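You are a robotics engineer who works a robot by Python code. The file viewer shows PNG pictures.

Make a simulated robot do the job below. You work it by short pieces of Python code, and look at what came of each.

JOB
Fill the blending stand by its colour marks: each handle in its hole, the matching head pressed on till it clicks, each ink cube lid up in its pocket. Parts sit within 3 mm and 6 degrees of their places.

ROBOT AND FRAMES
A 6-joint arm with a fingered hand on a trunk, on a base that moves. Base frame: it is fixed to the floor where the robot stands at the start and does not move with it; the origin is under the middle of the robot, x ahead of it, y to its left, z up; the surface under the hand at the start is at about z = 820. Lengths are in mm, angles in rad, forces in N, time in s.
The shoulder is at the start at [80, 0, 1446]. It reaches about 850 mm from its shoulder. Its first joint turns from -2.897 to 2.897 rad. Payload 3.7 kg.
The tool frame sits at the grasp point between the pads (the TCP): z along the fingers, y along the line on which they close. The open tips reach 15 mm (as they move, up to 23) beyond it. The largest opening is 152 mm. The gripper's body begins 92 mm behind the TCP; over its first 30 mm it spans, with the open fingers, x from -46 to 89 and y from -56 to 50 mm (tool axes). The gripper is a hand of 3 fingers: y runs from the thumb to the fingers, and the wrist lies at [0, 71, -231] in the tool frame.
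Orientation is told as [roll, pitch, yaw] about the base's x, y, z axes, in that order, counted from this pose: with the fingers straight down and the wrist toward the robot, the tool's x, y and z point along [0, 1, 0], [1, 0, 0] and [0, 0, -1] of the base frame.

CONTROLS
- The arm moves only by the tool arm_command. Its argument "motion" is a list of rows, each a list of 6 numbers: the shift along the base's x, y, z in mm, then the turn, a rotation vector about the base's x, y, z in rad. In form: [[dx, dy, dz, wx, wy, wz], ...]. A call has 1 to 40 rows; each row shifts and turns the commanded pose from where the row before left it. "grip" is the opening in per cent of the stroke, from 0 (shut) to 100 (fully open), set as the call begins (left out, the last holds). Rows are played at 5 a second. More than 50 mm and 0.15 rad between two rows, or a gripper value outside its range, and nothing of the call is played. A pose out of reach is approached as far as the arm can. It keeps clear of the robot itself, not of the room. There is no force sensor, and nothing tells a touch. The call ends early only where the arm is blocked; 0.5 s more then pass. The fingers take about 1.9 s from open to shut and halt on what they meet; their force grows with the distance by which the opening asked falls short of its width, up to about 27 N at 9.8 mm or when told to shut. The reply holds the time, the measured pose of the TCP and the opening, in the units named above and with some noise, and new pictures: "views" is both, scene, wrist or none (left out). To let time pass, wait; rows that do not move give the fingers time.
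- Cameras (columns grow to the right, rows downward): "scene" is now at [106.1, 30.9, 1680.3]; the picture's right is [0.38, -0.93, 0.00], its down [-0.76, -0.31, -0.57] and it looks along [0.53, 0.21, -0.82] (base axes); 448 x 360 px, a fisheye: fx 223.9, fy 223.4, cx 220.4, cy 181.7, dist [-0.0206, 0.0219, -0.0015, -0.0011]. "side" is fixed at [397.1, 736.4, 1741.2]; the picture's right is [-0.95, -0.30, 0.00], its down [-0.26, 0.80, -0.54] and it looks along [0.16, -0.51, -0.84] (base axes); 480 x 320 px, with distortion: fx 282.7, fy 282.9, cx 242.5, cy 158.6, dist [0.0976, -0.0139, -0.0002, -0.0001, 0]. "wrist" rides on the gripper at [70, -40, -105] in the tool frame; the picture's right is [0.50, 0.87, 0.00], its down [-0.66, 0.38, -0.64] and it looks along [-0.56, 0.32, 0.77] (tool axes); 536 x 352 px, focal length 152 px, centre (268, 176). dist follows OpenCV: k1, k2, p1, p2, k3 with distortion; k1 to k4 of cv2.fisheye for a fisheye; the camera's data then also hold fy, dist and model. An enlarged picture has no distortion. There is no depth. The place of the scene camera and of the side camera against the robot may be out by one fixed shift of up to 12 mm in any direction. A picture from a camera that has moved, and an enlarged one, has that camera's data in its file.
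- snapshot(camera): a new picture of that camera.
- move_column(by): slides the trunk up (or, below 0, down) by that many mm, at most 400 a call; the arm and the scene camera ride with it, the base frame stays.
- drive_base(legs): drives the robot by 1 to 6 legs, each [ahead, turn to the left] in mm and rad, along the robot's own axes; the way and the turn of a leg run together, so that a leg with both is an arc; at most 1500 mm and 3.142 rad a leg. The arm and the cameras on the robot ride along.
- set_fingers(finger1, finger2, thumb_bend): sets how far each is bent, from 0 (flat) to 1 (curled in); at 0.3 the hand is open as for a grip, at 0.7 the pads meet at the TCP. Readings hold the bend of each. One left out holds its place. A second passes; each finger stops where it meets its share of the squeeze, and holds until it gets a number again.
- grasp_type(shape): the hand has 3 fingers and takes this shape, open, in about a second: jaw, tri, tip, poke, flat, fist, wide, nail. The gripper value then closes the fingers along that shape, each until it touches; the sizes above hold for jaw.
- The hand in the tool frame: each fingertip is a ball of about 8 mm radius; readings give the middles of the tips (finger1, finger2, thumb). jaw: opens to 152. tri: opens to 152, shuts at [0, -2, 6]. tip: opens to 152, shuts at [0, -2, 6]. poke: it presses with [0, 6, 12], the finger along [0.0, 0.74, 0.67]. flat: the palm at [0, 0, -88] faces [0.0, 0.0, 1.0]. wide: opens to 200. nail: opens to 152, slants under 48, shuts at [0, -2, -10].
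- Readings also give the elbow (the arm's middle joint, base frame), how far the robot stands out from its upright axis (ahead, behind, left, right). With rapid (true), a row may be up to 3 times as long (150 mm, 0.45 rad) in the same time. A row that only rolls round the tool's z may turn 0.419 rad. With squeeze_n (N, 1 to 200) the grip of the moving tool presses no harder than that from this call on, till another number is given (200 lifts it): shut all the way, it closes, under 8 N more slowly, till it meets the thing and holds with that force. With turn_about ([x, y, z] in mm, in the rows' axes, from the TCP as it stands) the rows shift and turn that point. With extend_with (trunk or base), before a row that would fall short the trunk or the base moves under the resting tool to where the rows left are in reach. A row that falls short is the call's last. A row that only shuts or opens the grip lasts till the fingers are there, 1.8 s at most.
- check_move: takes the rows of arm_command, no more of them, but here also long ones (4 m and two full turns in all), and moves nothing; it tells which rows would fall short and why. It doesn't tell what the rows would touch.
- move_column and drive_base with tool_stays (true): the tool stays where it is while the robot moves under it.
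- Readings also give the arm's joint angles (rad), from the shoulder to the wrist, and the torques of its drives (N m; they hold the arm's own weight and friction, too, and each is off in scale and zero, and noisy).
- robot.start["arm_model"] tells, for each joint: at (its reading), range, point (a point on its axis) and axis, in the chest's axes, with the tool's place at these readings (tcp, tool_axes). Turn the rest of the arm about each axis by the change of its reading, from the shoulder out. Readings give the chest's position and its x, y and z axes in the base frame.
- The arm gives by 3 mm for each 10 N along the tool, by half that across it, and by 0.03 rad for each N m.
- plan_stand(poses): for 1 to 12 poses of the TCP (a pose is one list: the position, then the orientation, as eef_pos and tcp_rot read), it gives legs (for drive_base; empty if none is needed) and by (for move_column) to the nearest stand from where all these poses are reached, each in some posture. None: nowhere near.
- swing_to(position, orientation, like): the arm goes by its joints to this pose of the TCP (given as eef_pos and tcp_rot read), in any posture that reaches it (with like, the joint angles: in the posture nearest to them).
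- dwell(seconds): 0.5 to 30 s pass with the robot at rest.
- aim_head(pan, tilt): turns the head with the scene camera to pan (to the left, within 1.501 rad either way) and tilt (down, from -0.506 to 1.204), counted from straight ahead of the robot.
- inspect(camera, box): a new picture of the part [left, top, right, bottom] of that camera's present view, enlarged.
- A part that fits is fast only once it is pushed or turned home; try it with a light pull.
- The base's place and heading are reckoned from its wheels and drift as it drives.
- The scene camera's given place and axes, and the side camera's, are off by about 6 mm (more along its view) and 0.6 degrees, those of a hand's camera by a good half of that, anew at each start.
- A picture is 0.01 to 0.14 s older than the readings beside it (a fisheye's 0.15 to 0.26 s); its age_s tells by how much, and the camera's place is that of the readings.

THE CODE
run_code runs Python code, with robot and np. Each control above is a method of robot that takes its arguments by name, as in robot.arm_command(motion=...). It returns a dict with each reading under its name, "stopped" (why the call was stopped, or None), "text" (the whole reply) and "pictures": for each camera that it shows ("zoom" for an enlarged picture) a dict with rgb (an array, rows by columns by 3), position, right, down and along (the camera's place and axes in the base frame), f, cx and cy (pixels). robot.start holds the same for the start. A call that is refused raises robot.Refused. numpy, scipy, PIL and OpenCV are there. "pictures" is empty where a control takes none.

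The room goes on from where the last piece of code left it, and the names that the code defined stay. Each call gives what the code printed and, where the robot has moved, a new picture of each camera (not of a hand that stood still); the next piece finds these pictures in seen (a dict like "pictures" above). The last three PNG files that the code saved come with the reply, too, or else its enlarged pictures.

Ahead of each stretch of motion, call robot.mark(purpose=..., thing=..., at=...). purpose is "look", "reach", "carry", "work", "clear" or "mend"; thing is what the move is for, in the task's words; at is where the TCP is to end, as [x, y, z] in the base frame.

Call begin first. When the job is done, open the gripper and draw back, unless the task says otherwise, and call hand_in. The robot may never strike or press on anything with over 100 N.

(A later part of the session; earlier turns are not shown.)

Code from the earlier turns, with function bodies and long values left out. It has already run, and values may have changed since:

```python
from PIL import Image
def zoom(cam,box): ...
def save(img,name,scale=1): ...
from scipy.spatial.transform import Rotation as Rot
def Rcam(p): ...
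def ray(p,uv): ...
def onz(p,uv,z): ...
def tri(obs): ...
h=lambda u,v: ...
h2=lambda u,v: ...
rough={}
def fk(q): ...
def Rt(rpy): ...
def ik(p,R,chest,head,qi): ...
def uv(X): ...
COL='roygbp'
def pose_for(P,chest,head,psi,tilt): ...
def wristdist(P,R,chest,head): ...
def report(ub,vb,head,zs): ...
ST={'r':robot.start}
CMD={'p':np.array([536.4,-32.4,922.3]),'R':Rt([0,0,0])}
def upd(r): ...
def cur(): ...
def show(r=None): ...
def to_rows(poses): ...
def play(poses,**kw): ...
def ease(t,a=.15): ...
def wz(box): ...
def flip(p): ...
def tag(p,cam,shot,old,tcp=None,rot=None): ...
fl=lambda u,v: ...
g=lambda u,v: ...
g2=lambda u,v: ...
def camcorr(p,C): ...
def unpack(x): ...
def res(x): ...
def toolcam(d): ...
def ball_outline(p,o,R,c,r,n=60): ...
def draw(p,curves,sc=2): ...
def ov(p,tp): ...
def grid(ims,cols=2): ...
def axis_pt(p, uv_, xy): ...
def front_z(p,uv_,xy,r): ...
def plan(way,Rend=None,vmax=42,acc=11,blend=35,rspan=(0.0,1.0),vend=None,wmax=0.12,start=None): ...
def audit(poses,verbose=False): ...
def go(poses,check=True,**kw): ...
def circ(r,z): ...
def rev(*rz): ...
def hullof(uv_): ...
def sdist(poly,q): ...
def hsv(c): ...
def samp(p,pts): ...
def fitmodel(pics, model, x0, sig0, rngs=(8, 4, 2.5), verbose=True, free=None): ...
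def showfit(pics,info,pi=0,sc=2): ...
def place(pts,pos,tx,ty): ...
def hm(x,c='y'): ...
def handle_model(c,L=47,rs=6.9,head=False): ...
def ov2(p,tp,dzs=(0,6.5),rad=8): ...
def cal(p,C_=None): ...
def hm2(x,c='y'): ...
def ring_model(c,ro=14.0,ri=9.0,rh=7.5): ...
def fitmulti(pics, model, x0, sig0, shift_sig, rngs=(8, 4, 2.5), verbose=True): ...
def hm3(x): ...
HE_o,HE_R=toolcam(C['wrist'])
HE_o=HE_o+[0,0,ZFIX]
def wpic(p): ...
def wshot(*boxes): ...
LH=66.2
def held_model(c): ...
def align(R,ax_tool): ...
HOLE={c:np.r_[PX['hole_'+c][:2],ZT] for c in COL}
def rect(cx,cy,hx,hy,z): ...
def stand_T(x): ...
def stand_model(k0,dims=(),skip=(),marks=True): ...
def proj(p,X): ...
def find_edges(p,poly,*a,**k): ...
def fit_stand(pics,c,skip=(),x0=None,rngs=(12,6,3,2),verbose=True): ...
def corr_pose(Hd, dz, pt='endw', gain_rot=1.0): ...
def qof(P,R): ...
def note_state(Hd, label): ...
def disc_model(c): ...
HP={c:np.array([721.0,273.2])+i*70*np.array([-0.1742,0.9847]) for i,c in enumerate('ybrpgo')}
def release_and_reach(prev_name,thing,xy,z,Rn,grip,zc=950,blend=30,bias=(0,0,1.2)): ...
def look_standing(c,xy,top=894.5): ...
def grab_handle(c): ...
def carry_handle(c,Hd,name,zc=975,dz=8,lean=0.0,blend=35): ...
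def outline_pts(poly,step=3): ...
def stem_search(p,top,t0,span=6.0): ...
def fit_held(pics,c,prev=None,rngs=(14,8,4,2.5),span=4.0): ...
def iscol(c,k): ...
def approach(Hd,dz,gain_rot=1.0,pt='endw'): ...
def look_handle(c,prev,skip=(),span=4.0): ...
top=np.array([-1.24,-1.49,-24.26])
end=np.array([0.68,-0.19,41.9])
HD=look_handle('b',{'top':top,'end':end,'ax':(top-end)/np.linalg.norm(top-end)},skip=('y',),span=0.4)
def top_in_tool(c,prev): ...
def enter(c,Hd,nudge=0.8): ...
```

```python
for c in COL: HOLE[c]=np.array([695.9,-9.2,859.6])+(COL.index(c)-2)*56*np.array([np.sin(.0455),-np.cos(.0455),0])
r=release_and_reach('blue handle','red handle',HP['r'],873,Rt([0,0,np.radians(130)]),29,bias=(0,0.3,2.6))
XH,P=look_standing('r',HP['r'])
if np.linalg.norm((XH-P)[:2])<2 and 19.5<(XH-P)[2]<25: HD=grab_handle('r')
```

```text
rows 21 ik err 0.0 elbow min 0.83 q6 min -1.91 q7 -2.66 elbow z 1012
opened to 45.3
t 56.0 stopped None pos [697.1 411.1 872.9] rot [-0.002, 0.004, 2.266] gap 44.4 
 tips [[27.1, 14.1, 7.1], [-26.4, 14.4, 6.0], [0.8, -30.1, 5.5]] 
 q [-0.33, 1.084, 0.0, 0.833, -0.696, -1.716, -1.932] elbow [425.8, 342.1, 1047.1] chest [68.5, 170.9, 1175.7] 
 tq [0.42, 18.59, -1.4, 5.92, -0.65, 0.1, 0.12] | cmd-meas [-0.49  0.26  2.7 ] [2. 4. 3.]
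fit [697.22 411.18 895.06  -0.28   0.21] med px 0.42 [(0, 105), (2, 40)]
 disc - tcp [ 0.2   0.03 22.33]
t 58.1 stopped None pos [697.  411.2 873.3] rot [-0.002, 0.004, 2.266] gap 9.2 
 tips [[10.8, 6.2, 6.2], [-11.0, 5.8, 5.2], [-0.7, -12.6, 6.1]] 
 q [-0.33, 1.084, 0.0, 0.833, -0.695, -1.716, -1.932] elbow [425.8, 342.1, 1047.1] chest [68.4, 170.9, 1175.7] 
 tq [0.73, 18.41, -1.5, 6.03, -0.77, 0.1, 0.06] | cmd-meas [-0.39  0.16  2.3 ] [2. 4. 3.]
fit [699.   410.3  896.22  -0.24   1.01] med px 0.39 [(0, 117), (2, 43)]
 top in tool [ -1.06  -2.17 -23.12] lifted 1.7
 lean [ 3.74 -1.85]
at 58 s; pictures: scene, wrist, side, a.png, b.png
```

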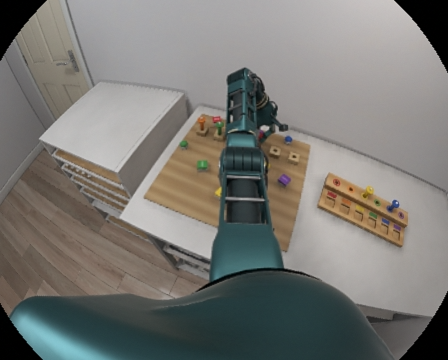

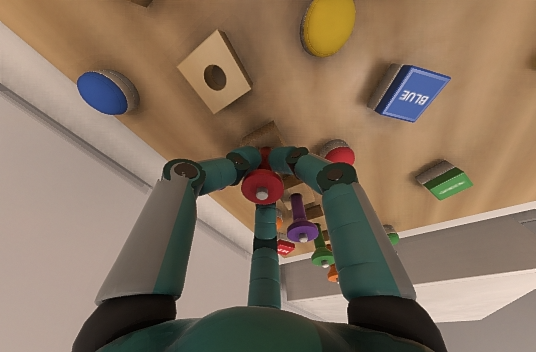

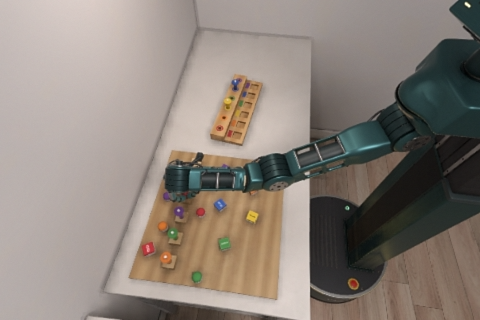

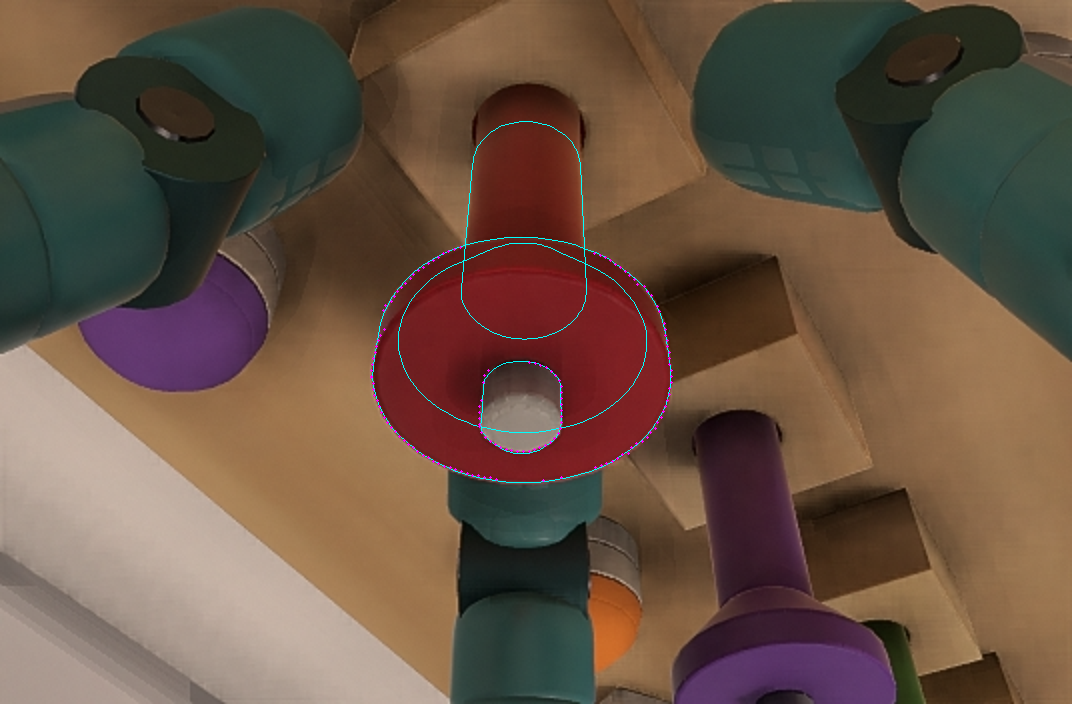

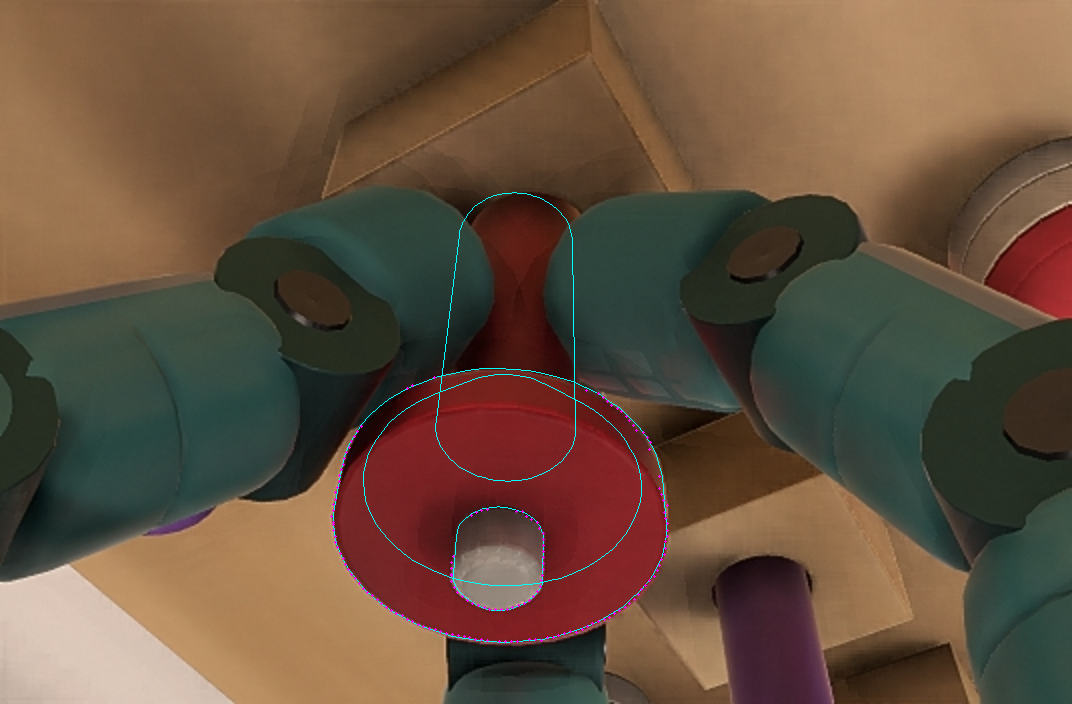

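```python
def guess(Hd):
    top=Hd['top']+[0,0,-1.2]; end=np.array([0.7,-0.2+(top[1]+1.5)*.5,top[2]+66.1]); return {'top':top,'end':end,'ax':(top-end)/np.linalg.norm(top-end)}
HD=guess(HD)
if carry_handle('r',HD,'red handle',zc=942,dz=6,blend=30): HD=look_handle('r',HD,skip=('y','b'),span=3)
```

```text
rows 15 ik err 0.0 elbow min 0.84 q6 min -1.92 q7 -2.49 elbow z 983
t 61.6 stopped None pos [690.1 104.  907.3] rot [-0.02, 0.028, 2.142] gap 9.1 
 tips [[10.8, 6.2, 6.2], [-11.0, 5.8, 5.2], [-0.6, -14.2, 6.2]] 
 q [0.215, 0.867, 0.0, 1.457, -0.583, -1.799, -2.463] elbow [429.2, 174.9, 984.3] chest [68.6, 170.8, 1175.7] 
 tq [0.4, 15.87, -1.51, 5.63, -0.54, 0.4, 0.08] | cmd-meas [-0.49  0.58  2.06] [ 4.  1. -1.]
fit [691.6  103.36 931.45  -0.81  -0.05] med px 0.23 [(0, 95), (1, 43), (2, 33), (1, 82)]
 search [21.6 -0.8  0. ] in tool: top [ -0.95  -2.28 -23.61] end [ 0.69 -0.87 42.55]
 stand [690.57 102.59 859.86   4.43   0.26  -0.16] med 0.16 n 634
 end - hole [1.06 0.24 5.38] lean [-0.05  0.81]  with earlier grip pose [0.85 0.53 6.14]
at 62 s; pictures: scene, wrist, side, a.png
```

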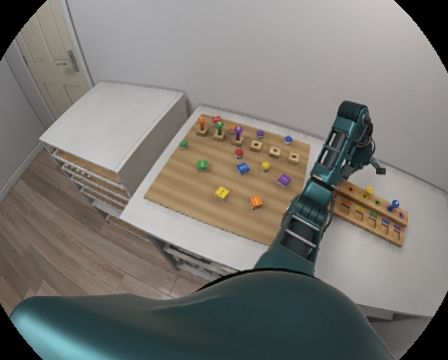

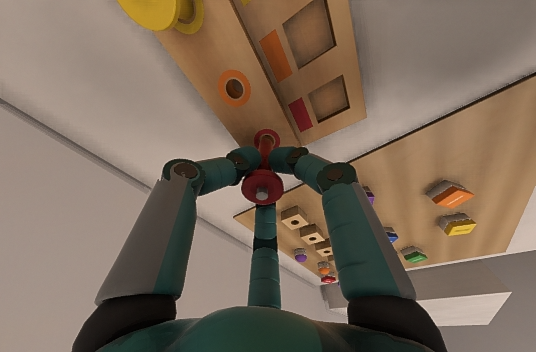

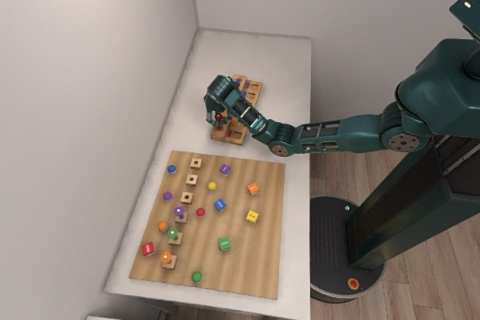

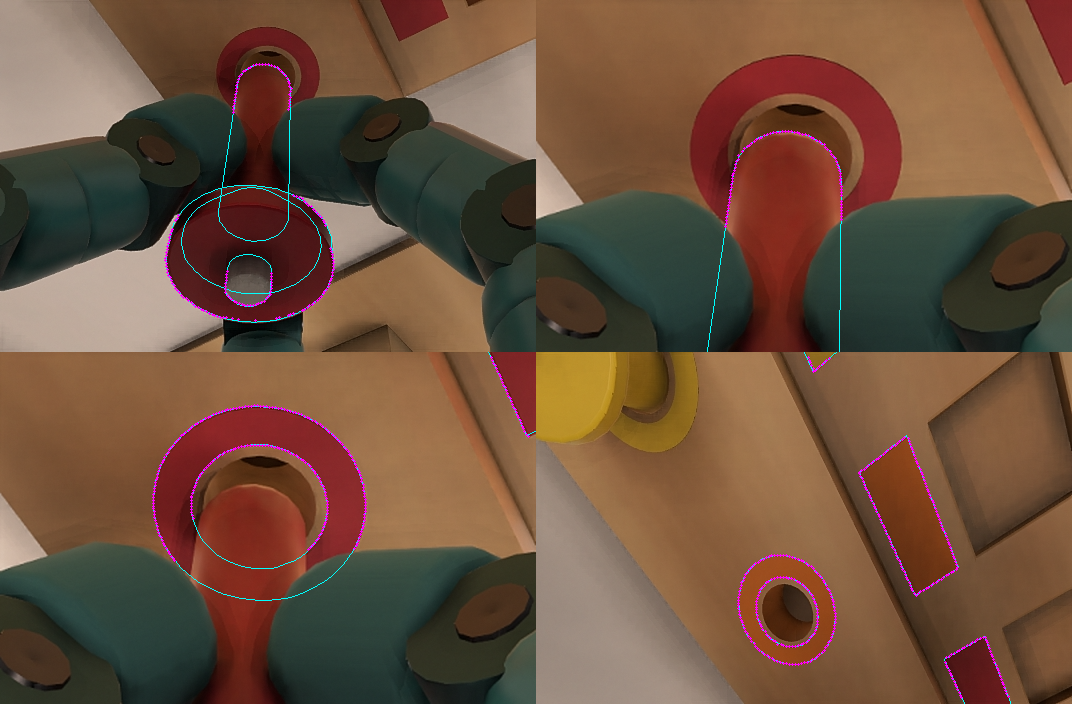

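```python
def seat_handle(c,Hd,skip):
    rot=1.0 if np.linalg.norm(Hd['axw'][:2])>.012 else 0
    approach(Hd,1.4,gain_rot=rot); Hd=look_handle(c,Hd,skip,span=.4)
    if np.linalg.norm(Hd['off'][:2])>0.9 and Hd['off'][2]>.5:
        approach(Hd,0.8,gain_rot=0); Hd=look_handle(c,Hd,skip,span=.4)
    if np.linalg.norm(Hd['off'][:2])<=0.9: return Hd,enter(c,Hd)
    return Hd,False
HD,ok=seat_handle('r',HD,('y','b')); print(ok)
```

```text
step [-1.06 -0.24 -3.98]
t 62.3 stopped None pos [687.4 103.3 905. ] rot [-0.02, 0.03, 2.142] gap 9.1 
 tips [[10.8, 6.2, 6.2], [-11.0, 5.8, 5.2], [-0.6, -14.2, 6.2]] 
 q [0.216, 0.859, 0.0, 1.463, -0.581, -1.794, -2.461] elbow [427.3, 175.3, 978.6] chest [68.6, 170.7, 1175.7] 
 tq [0.6, 15.84, -1.44, 5.77, -0.5, 0.33, 0.04] | cmd-meas [1.15 1.04 0.37] [ 6.  2. -1.]
fit [689.77 101.79 928.36  -0.81  -0.17] med px 0.26 [(0, 94), (1, 33), (2, 31), (1, 82)]
 search [21.  -0.8 -0.1] in tool: top [ -0.95  -2.28 -23.61] end [ 0.66 -0.87 42.55]
 stand [689.73 101.83 859.51   4.45   0.31  -0.08] med 0.16 n 621
 end - hole [ 0.15 -0.58  2.64] lean [-0.17  0.81]  with earlier grip pose [ 0.13 -0.59  2.65]
t 63.2 stopped None pos [689.2 103.7 897.3] rot [-0.02, 0.03, 2.142] gap 9.1 
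 tips [[10.8, 6.2, 6.2], [-11.0, 5.8, 5.2], [-0.6, -14.2, 6.2]] 
 q [0.216, 0.848, 0.0, 1.457, -0.579, -1.78, -2.452] elbow [424.6, 176.5, 975.9] chest [68.5, 170.8, 1175.7] 
 tq [0.55, 15.76, -1.52, 5.29, -0.53, 0.4, 0.08] | cmd-meas [-0.77  1.1   1.43] [ 6.  2. -1.]
 disc top [690.28 102.42 921.21] in tool [ -1.11  -2.32 -23.36] med 0.32
 depth 4.5
t 64.8 stopped None pos [688.6 105.6 876. ] rot [-0.024, 0.023, 2.144] gap 9.9 
 tips [[10.8, 6.2, 6.2], [-11.0, 5.8, 5.2], [-0.6, -14.2, 6.2]] 
 q [0.218, 0.81, 0.0, 1.443, -0.567, -1.738, -2.423] elbow [418.4, 174.2, 963.2] chest [68.2, 170.8, 1175.7] 
 tq [0.63, 14.72, -1.43, 4.12, -0.45, -0.2, -0.06] | cmd-meas [-0.51 -1.16  0.83] [-2.  2. -3.]
 disc top [689.99 103.26 899.88] in tool [ -1.01  -2.23 -23.75] med 0.26
True
at 65 s; pictures: scene, wrist, side, a.png
```

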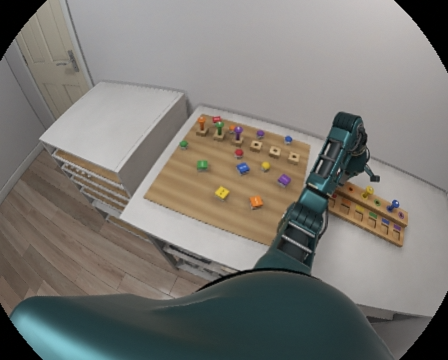

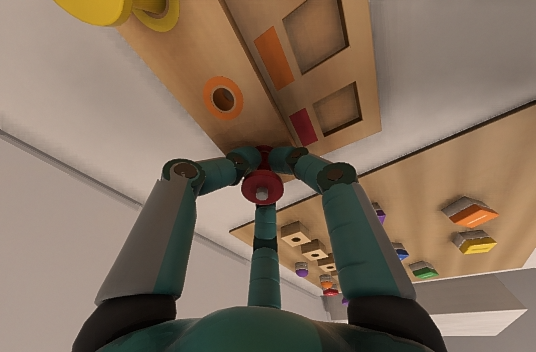

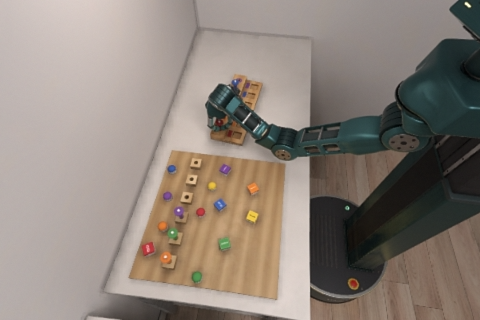

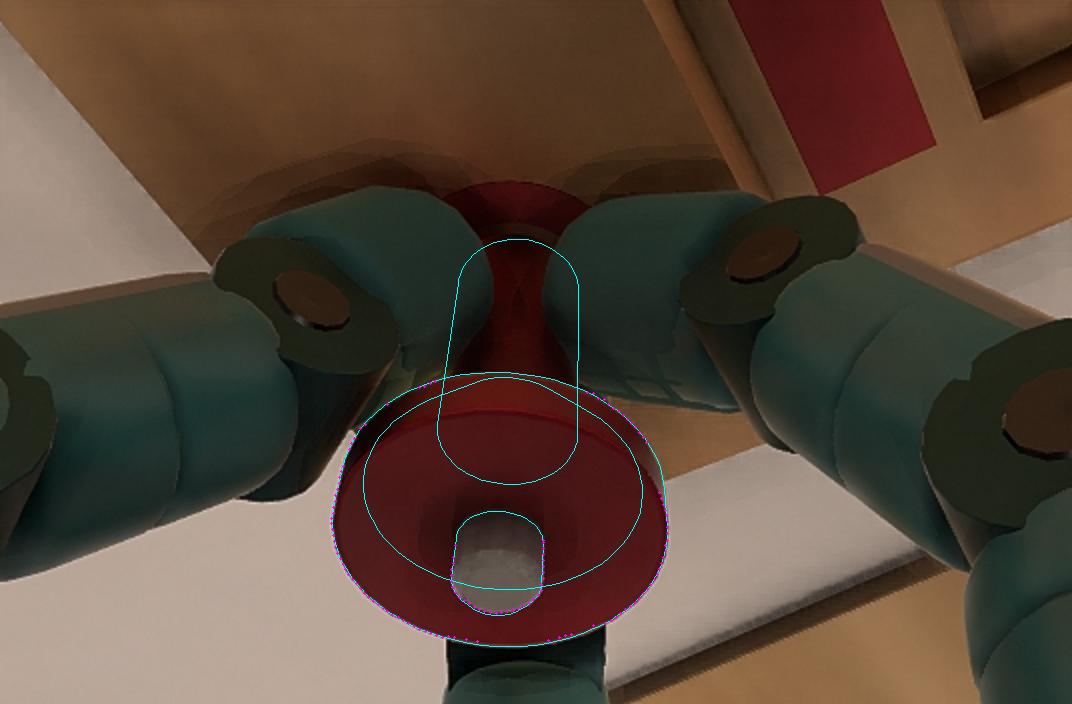

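```python
def enter(c,Hd,nudge=0.7):
    p0=CMD['p'].copy(); d=-Hd['off'][:2]*nudge; hz=Hd['off'][2]
    play([(p0+[*d,-min(.6,hz/2)],CMD['R']),(p0+[*d,-hz-1.2],CMD['R']),(p0+[*d,-hz-4],CMD['R'])]); show()
    X,t=top_in_tool(c,Hd); dep=Hd['hole'][2]-(X[2]-LH); print(' depth',round(dep,1))
    if dep<2.2: print('NOT IN'); return False
    d=np.r_[(Hd['hole'][:2]-X[:2])*.5,-(25.6-dep)]
    play(plan([CMD['p']+d],acc=4,vend=3,vmax=8)); show(); X,t=top_in_tool(c,Hd); return True
r=release_and_reach('red handle','purple handle',HP['p']+[.3,0],873,Rt([0,0,np.radians(188)]),29,bias=(0,0.3,2.6))
if r:
    XH,P=look_standing('p',HP['p'])
    if np.linalg.norm((XH-P)[:2])<2 and 19.5<(XH-P)[2]<25: HD=grab_handle('p')
```

```text
rows 24 ik err 0.0 elbow min 1.1 q6 min -1.91 q7 -2.9 elbow z 969
opened to 42.9
t 71.4 stopped None pos [685.4 480.4 873.9] rot [-0.001, 0.0, -3.001] gap 43.5 
 tips [[26.6, 15.4, 5.3], [-25.9, 15.0, 5.4], [0.2, -30.6, 6.0]] 
 q [-0.368, 0.967, 0.0, 1.101, -0.258, -1.415, -2.78] elbow [405.5, 342.2, 1010.6] chest [68.5, 170.9, 1175.7] 
 tq [0.54, 17.39, -1.38, 6.49, -0.38, 0.45, 0.09] | cmd-meas [-0.68 -0.11  1.7 ] [-1. -0. -1.]
fit [684.22 480.72 894.97  -0.13   0.04] med px 0.26 [(0, 90), (2, 34)]
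 disc - tcp [-1.16  0.14 21.07]
t 73.1 stopped None pos [685.4 480.8 873.8] rot [-0.001, 0.0, -3.001] gap 9.9 
 tips [[12.6, 7.2, 6.0], [-10.0, 5.3, 6.3], [-0.5, -11.4, 5.3]] 
 q [-0.368, 0.967, 0.0, 1.101, -0.258, -1.415, -2.78] elbow [405.5, 342.2, 1010.6] chest [68.6, 171.0, 1175.7] 
 tq [0.7, 17.38, -1.36, 6.29, -0.42, 0.43, 0.04] | cmd-meas [-0.68 -0.51  1.8 ] [-1. -0. -1.]
fit [685.01 478.44 896.03   0.67  -0.06] med px 0.33 [(0, 88), (2, 24)]
 top in tool [  2.41   0.72 -22.28] lifted 1.5
 lean [ 1.68 -4.82]
at 73 s; pictures: scene, wrist, side, a.png, b.png
```

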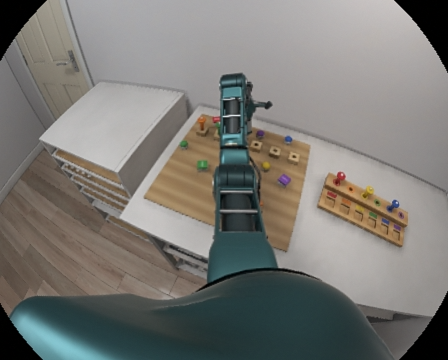

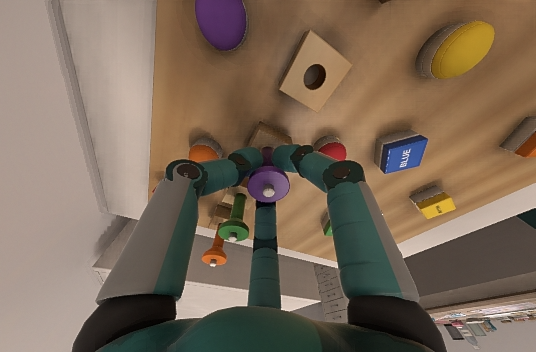

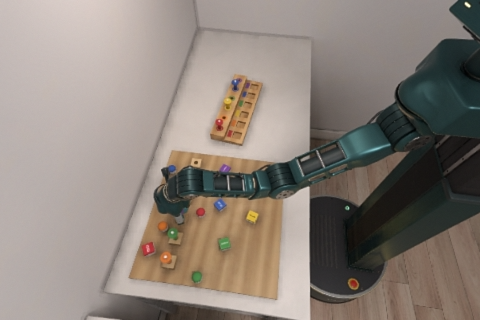

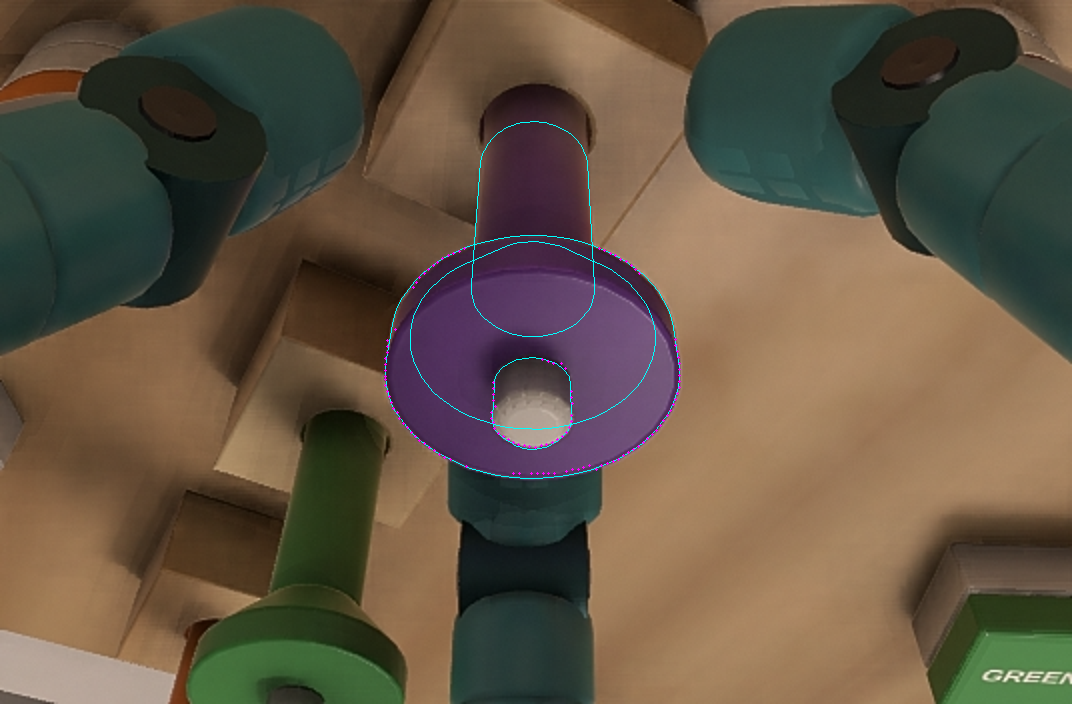

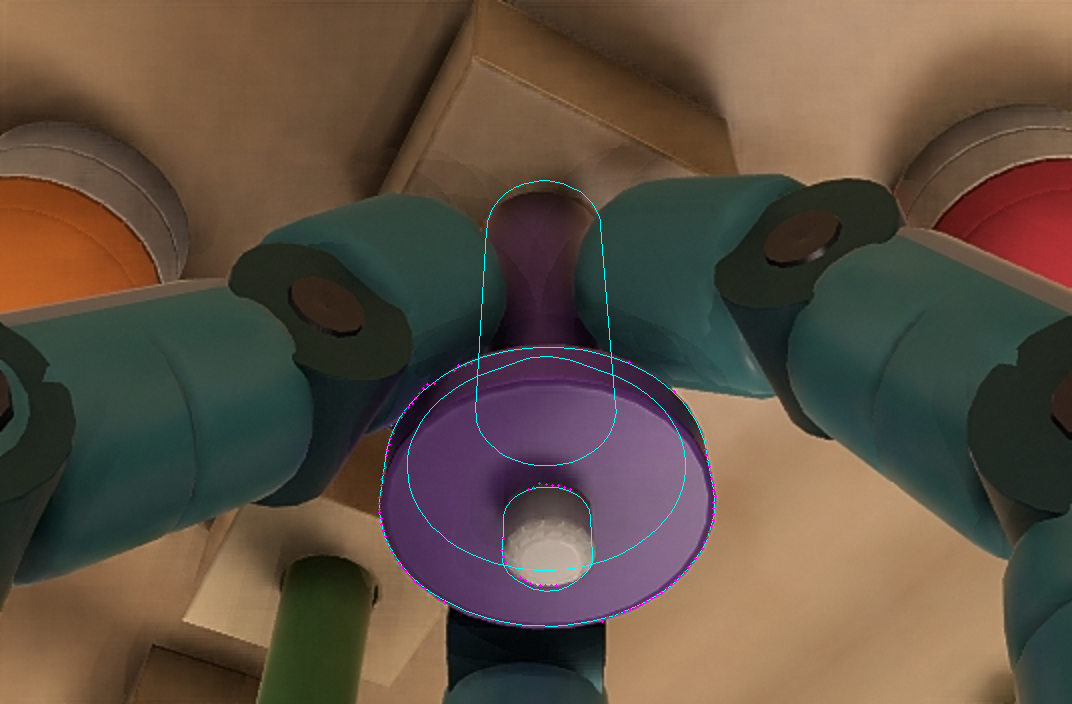

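```python
def guess(Hd):
    top=Hd['top']+[0,0,-0.9]; ax=Hd['ax']*[.65,.65,1]; ax/=np.linalg.norm(ax); return {'top':top,'end':top-LH*ax,'ax':ax}
HD=guess(HD)
if carry_handle('p',HD,'purple handle',zc=975,dz=7,blend=[35,22]): HD=look_handle('p',HD,skip=('y','b','r'),span=3)
```

```text
rows 25 ik err 0.0 elbow min 0.41 q6 min -1.87 q7 -2.92 elbow z 1014
t 78.6 stopped None pos [ 707.  -177.1  909.5] rot [0.038, 0.008, 2.148] gap 10.0 
 tips [[12.8, 7.9, 4.4], [-9.1, 4.7, 6.4], [-0.5, -11.4, 5.3]] 
 q [0.691, 1.351, 0.0, 0.368, -0.374, -1.11, -2.611] elbow [443.1, 17.6, 1132.0] chest [68.5, 170.5, 1175.7] 
 tq [0.23, 19.22, -1.45, 6.83, -0.41, 0.23, -0.01] | cmd-meas [-1.56  1.06  2.06] [ 3. -0. -6.]
fit [ 705.03 -177.79  933.34   -1.48    0.76] med px 0.29 [(0, 73), (1, 31), (2, 29), (1, 72)]
 search [21.9 -1.4  0.7] in tool: top [  2.54   0.59 -22.98] end [ 1.05  0.61 43.2 ]
 stand [ 704.76 -176.57  860.13    4.54    0.13   -0.06] med 0.22 n 370
 end - hole [-0.23 -2.2   7.02] lean [0.76 1.48]  with earlier grip pose [ 0.05 -1.37  7.2 ]
at 79 s; pictures: scene, wrist, side, a.png
```

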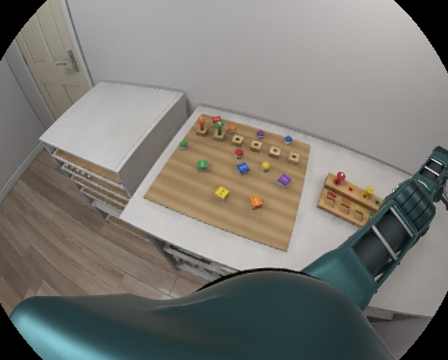

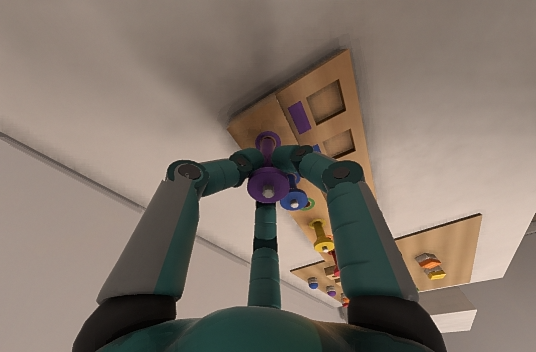

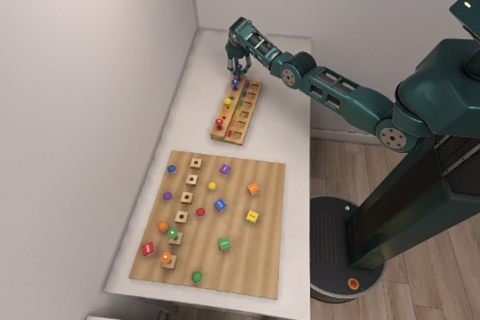

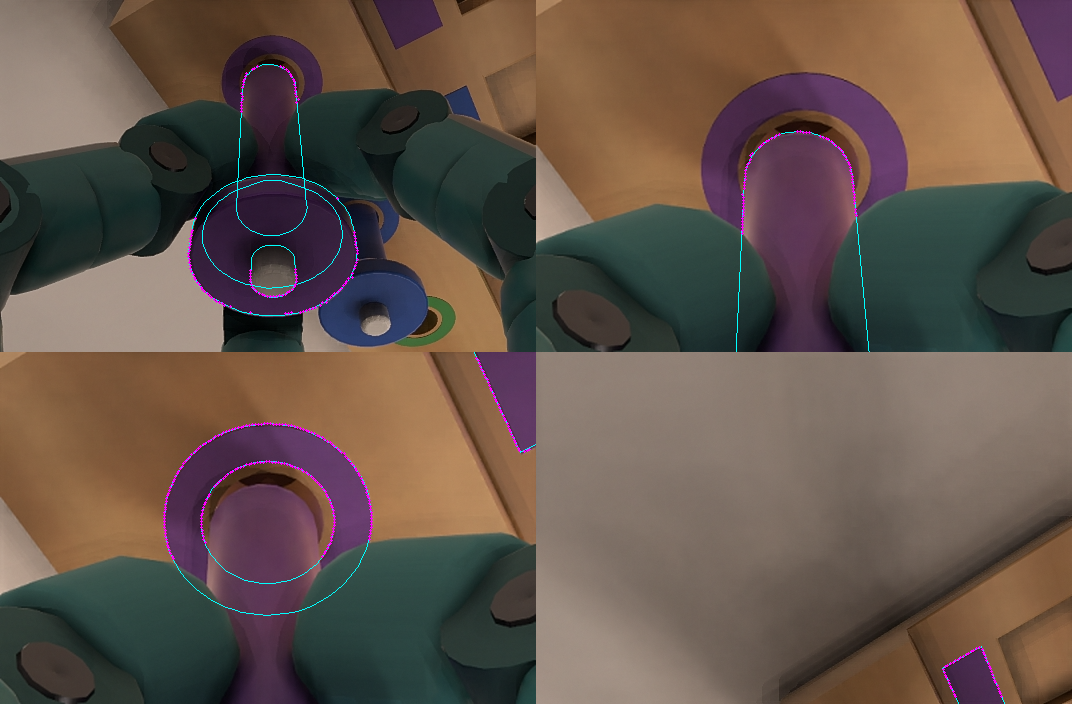

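```python
chest=np.array(ST['r']['chest position']); 
Pn,Rn=corr_pose(HD,-26)
print(wristdist(CMD['p'],CMD['R'],chest,.1772),wristdist(Pn,Rn,chest,.1772))
print(robot.check_move(motion=to_rows([(Pn,Rn)]))['text'])
az=np.arctan2(-177-185,705-147); axl=np.array([np.sin(az),-np.cos(az),0])
for lean,dy in ((0.01,0),(0.01,.04),(0.015,.04)):
    Q=Rot.from_rotvec(axl*lean).as_matrix()@Rot.from_rotvec([0,0,dy]).as_matrix()
    print(lean,dy,wristdist(Pn,Q@Rn,chest,.1772),robot.check_move(motion=to_rows([(Pn,Q@Rn)]))['text'].split('\n')[0])
```

```text
(np.float64(604.5895704941207), np.float64(1127.9991084454314)) (np.float64(606.5710432193616), np.float64(1123.461532410644))
every row is in reach
fingertips at the last pose, as now bent (base frame): [[692.0, -177.0, 872.0], [711.0, -167.0, 871.0], [712.0, -185.0, 872.0]]
0.01 0 (np.float64(604.355294799376), np.float64(1108.304862069406)) every row is in reach
0.01 0.04 (np.float64(602.9375170614129), np.float64(1101.9103196826777)) every row is in reach
0.015 0.04 (np.float64(601.8341312819136), np.float64(1097.4587165615342)) every row is in reach
at 79 s; pictures: scene, wrist, side
```

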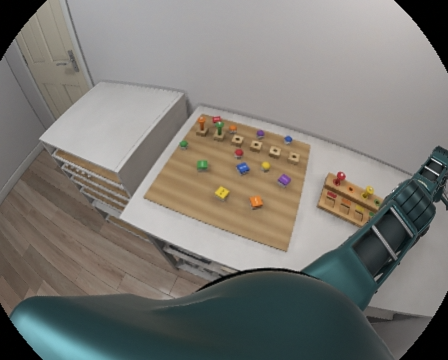

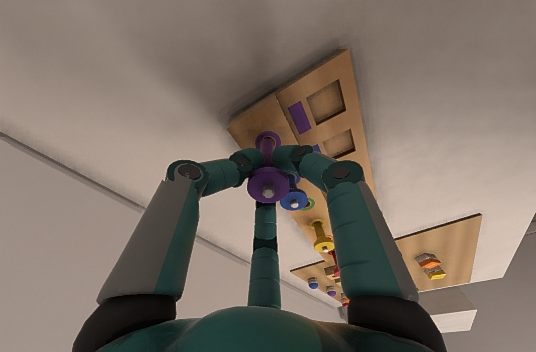

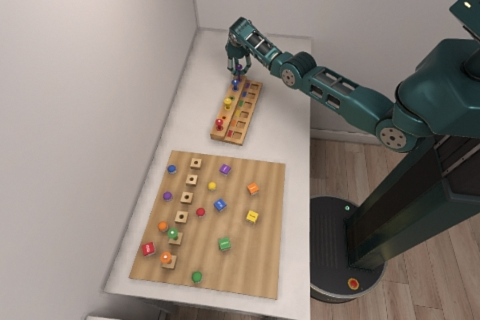

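```python
EXTRA={'Q':np.eye(3)}
def corr_pose(Hd,dz,pt='endw',gain_rot=1.0):
    a=Hd['axw']; v=np.cross(a,[0,0,1.]); Q=EXTRA['Q']@Rot.from_rotvec(v).as_matrix() if gain_rot else np.eye(3)
    newP=Hd['hole']+[0,0,dz]-Q@(Hd[pt]-Hd['P'])
    return CMD['p']+newP-Hd['P'],Q@CMD['R']
EXTRA['Q']=Rot.from_rotvec(axl*.011).as_matrix()@Rot.from_rotvec([0,0,.03]).as_matrix()
HD,ok=seat_handle('p',HD,('y','b','r')); print(ok); EXTRA['Q']=np.eye(3)
```

```text
step [-0.52  1.88 -5.58]
t 79.3 stopped None pos [ 706.  -176.5  903.8] rot [0.014, 0.01, 2.168] gap 10.0 
 tips [[12.8, 7.9, 4.4], [-9.1, 4.7, 6.4], [-0.5, -11.4, 5.3]] 
 q [0.7, 1.288, 0.0, 0.492, -0.328, -1.148, -2.658] elbow [439.0, 15.5, 1115.4] chest [68.5, 170.6, 1175.7] 
 tq [0.76, 19.56, -1.39, 6.36, -0.36, 0.43, 0.0] | cmd-meas [-1.08  2.34  2.19] [0. 4. 4.]
fit [ 703.8  -177.32  926.86   -0.41   -1.31] med px 0.31 [(0, 69), (1, 32), (2, 29), (1, 74)]
 search [21.7 -0.4 -1.3] in tool: top [  2.48   0.62 -22.99] end [ 1.05  0.62 43.2 ]
 stand [ 703.84 -177.5   858.37    4.55    0.26   -0.3 ] med 0.18 n 371
 end - hole [ 0.82 -0.09  2.29] lean [-1.31  0.41]  with earlier grip pose [ 0.83 -0.09  2.29]
t 80.4 stopped None pos [ 705.2 -174.8  898.2] rot [0.016, 0.008, 2.168] gap 10.1 
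 tips [[12.8, 7.9, 4.4], [-9.1, 4.7, 6.4], [-0.5, -11.4, 5.3]] 
 q [0.698, 1.272, 0.0, 0.504, -0.33, -1.145, -2.656] elbow [438.0, 16.0, 1109.4] chest [68.6, 170.6, 1175.7] 
 tq [0.6, 19.29, -1.5, 7.01, -0.42, 0.33, 0.06] | cmd-meas [-0.85  0.7   1.49] [-0.  2.  4.]
 disc top [ 703.65 -175.07  920.95] in tool [  2.06   0.82 -22.69] med 0.39
 depth 3.6
t 81.9 stopped None pos [ 705.6 -176.   876.4] rot [0.016, 0.01, 2.168] gap 10.2 
 tips [[12.8, 7.9, 4.4], [-9.1, 4.7, 6.4], [-0.5, -11.4, 5.3]] 
 q [0.7, 1.267, 0.0, 0.433, -0.34, -1.072, -2.63] elbow [436.9, 16.4, 1108.1] chest [68.5, 170.8, 1175.7] 
 tq [0.84, 18.39, -1.56, 6.03, -0.55, 0.18, -0.06] | cmd-meas [-1.16  0.69  1.32] [1. 3. 4.]
 disc top [ 703.69 -176.51  899.57] in tool [  2.04   0.53 -22.97] med 0.51
True
at 82 s; pictures: scene, wrist, side, a.png
```

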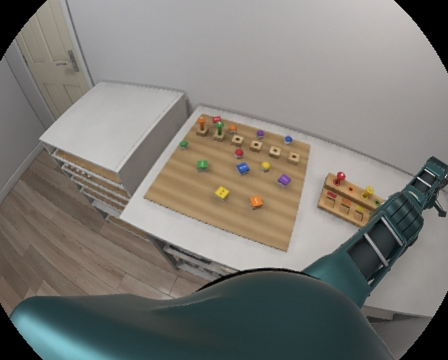

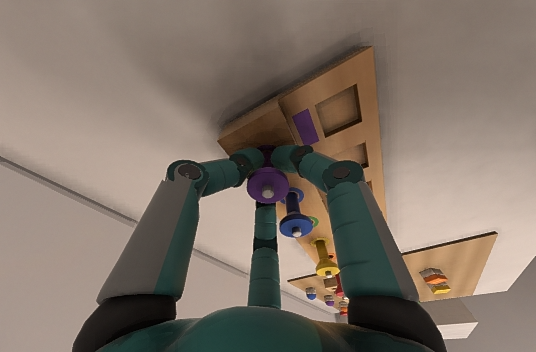

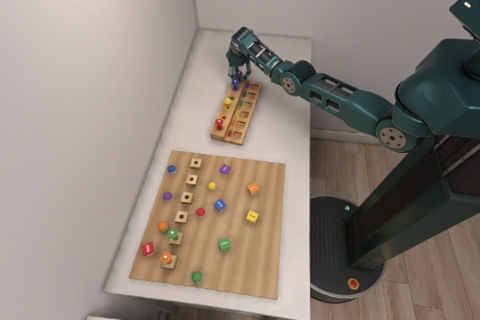

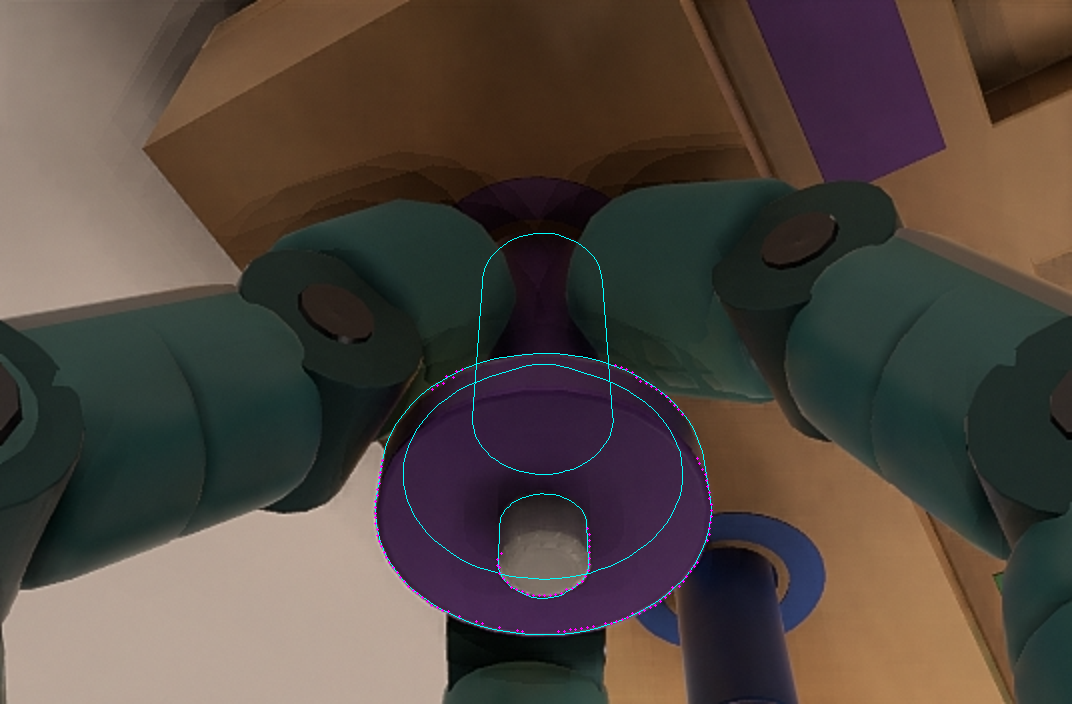

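```python
r=release_and_reach('purple handle','green handle',HP['g']+[-.1,.6],873,Rt([0,0,np.radians(190)]),28.5,bias=(-.6,0,2.0))
if r:
    XH,P=look_standing('g',HP['g'])
    if np.linalg.norm((XH-P)[:2])<2 and 19.5<(XH-P)[2]<25: HD=grab_handle('g')
```

```text
rows 26 ik err 0.0 elbow min 0.49 q6 min -1.83 q7 -2.97 elbow z 992
opened to 41.9
t 88.8 stopped None pos [673.2 548.3 871.5] rot [-0.004, 0.0, -2.972] gap 42.4 
 tips [[25.9, 14.6, 5.4], [-25.7, 15.7, 6.8], [0.1, -29.1, 6.6]] 
 q [-0.478, 1.079, 0.0, 0.843, -0.312, -1.295, -2.667] elbow [399.2, 380.7, 1045.7] chest [68.5, 170.9, 1175.7] 
 tq [0.47, 18.23, -1.39, 6.91, -0.46, 0.39, 0.08] | cmd-meas [-1.68  1.22  3.5 ] [-4. -1.  5.]
fit [671.07 548.7  894.59  -0.03   0.11] med px 0.2 [(0, 80), (2, 30)]
 disc - tcp [-1.09 -0.32 22.64]
t 90.5 stopped None pos [673.2 548.5 871.5] rot [-0.006, 0.0, -2.971] gap 10.4 
 tips [[11.0, 7.4, 5.8], [-11.0, 6.0, 6.2], [0.1, -11.9, 5.1]] 
 q [-0.478, 1.079, 0.0, 0.845, -0.312, -1.295, -2.667] elbow [399.2, 380.7, 1045.7] chest [68.6, 171.0, 1175.7] 
 tq [0.57, 18.59, -1.41, 6.4, -0.46, 0.44, 0.07] | cmd-meas [-1.68  1.02  3.5 ] [-6. -1.  4.]
fit [672.15 548.32 896.21   0.15   0.36] med px 0.22 [(0, 87), (2, 29)]
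 top in tool [  0.71   0.2  -24.26] lifted 1.7
 lean [ 2.29 -0.81]
at 91 s; pictures: scene, wrist, side, a.png, b.png
```

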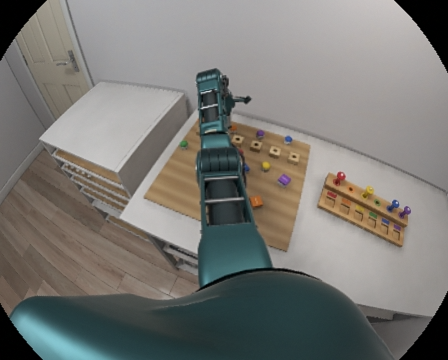

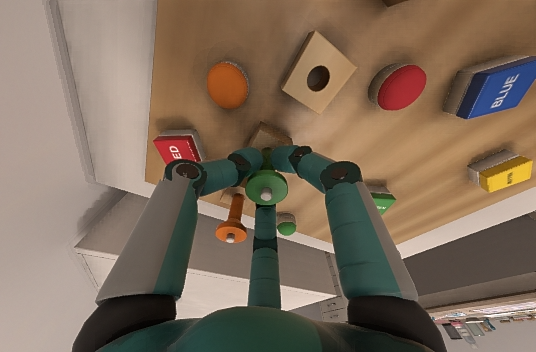

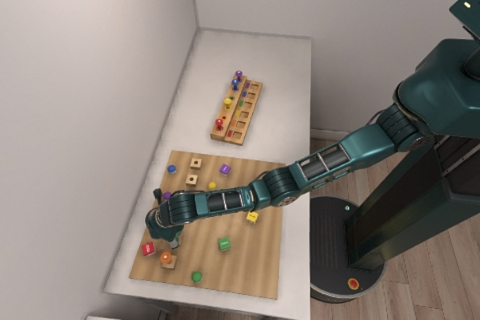

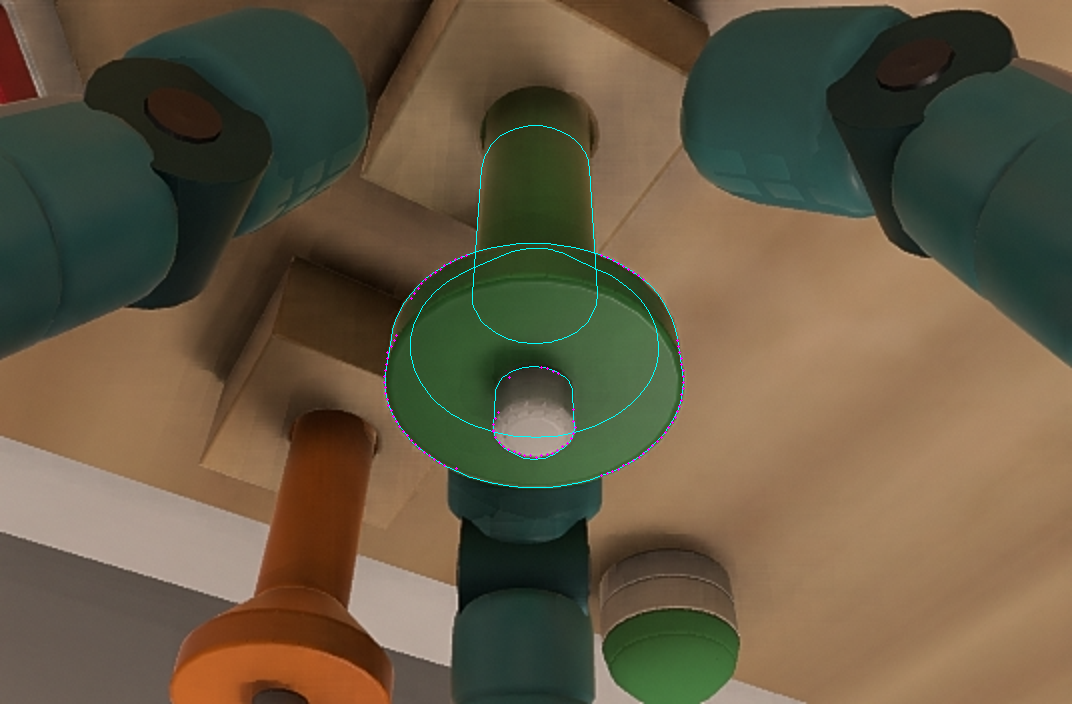

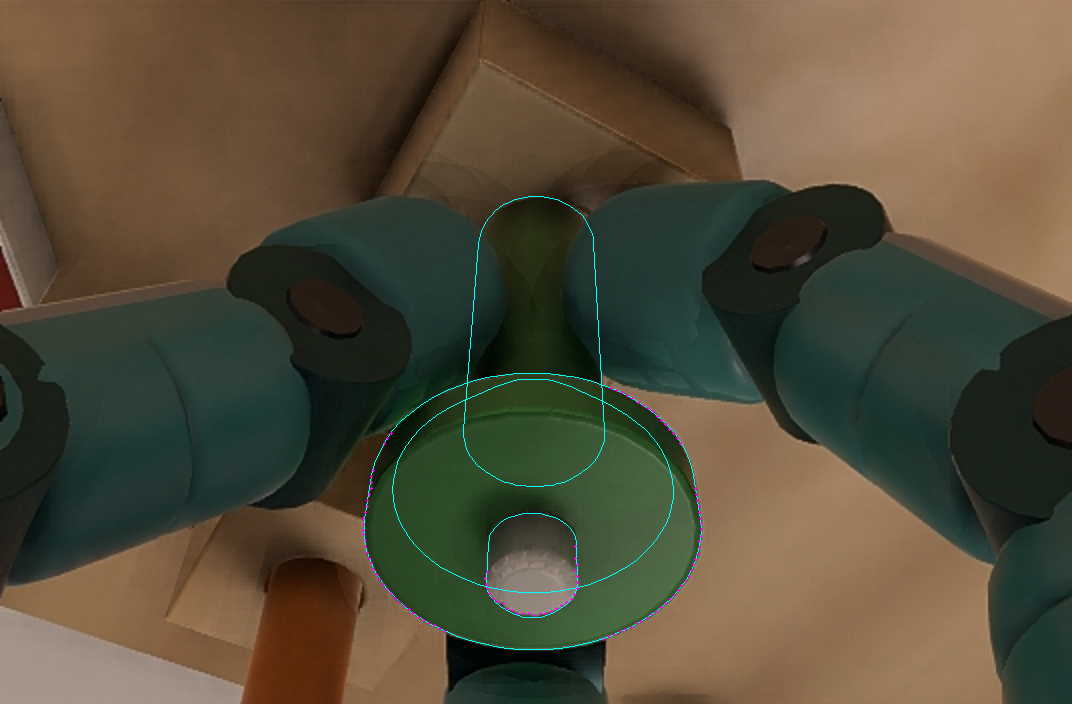

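```python
PARTPICS={}
def rough_new(n):
    X=rough[n].copy(); return X+[-6.5,6.0,0]
def shoot_part(n,X,half=30):
    P,R=cur(); base={'position':P+R@HE_o,'right':(R@HE_R)[:,0],'down':(R@HE_R)[:,1],'along':(R@HE_R)[:,2],'f':152.5,'cx':268,'cy':176}
    cs=np.array([[a,b,c] for a in(-half,half) for b in (-half,half) for c in (-20,12)])+X; q=proj(base,cs); lo,hi=q.min(0),q.max(0); c=(lo+hi)/2
    if not(10<c[0]<526 and 10<c[1]<342): return None
    box=[max(0,lo[0]),max(0,lo[1]),min(536,hi[0]),min(352,hi[1])]
    p=wshot(box)[0]; PARTPICS.setdefault(n,[]).append(p); return p
ims=[]
for n in ('Do','Dr','Dg','Cb','Cy','Cr'):
    p=shoot_part(n,rough_new(n),26)
    if p is not None: ims.append(Image.fromarray(p['rgb']))
grid(ims).save('c.png')
HD=guess(HD); HD['top'][2]+=.7; HD['end'][2]+=.7
if carry_handle('g',HD,'green handle',zc=975,dz=6,blend=[35,22]): HD=look_handle('g',HD,skip=('y','b','r','p'),span=3)
```

```text
rows 25 ik err 0.0 elbow min 0.86 q6 min -1.92 q7 -2.82 elbow z 1014
t 95.9 stopped None pos [698.6 -65.2 907.9] rot [0.008, 0.012, 2.143] gap 10.5 
 tips [[10.8, 7.1, 4.6], [-11.0, 6.0, 6.2], [0.1, -11.9, 5.1]] 
 q [0.527, 1.011, 0.0, 1.136, -0.41, -1.548, -2.613] elbow [435.8, 80.6, 1024.8] chest [68.6, 170.7, 1175.7] 
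 tq [0.64, 17.48, -1.36, 6.48, -0.45, 0.41, 0.08] | cmd-meas [0.66 0.76 1.44] [-1.  0. -1.]
fit [698.19 -64.68 932.58  -2.33   0.44] med px 0.24 [(0, 89), (1, 41), (2, 30), (1, 82)]
 search [22.  -2.3  0.5] in tool: top [  0.57   0.26 -24.54] end [ 1.21 -0.03 41.66]
 stand [698.14 -65.47 859.42   4.5    0.33  -0.07] med 0.14 n 510
 end - hole [-0.24 -0.75  6.97] lean [0.44 2.33]  with earlier grip pose [-0.23  0.56  6.88]
at 96 s; pictures: scene, wrist, side, c.png, a.png
```

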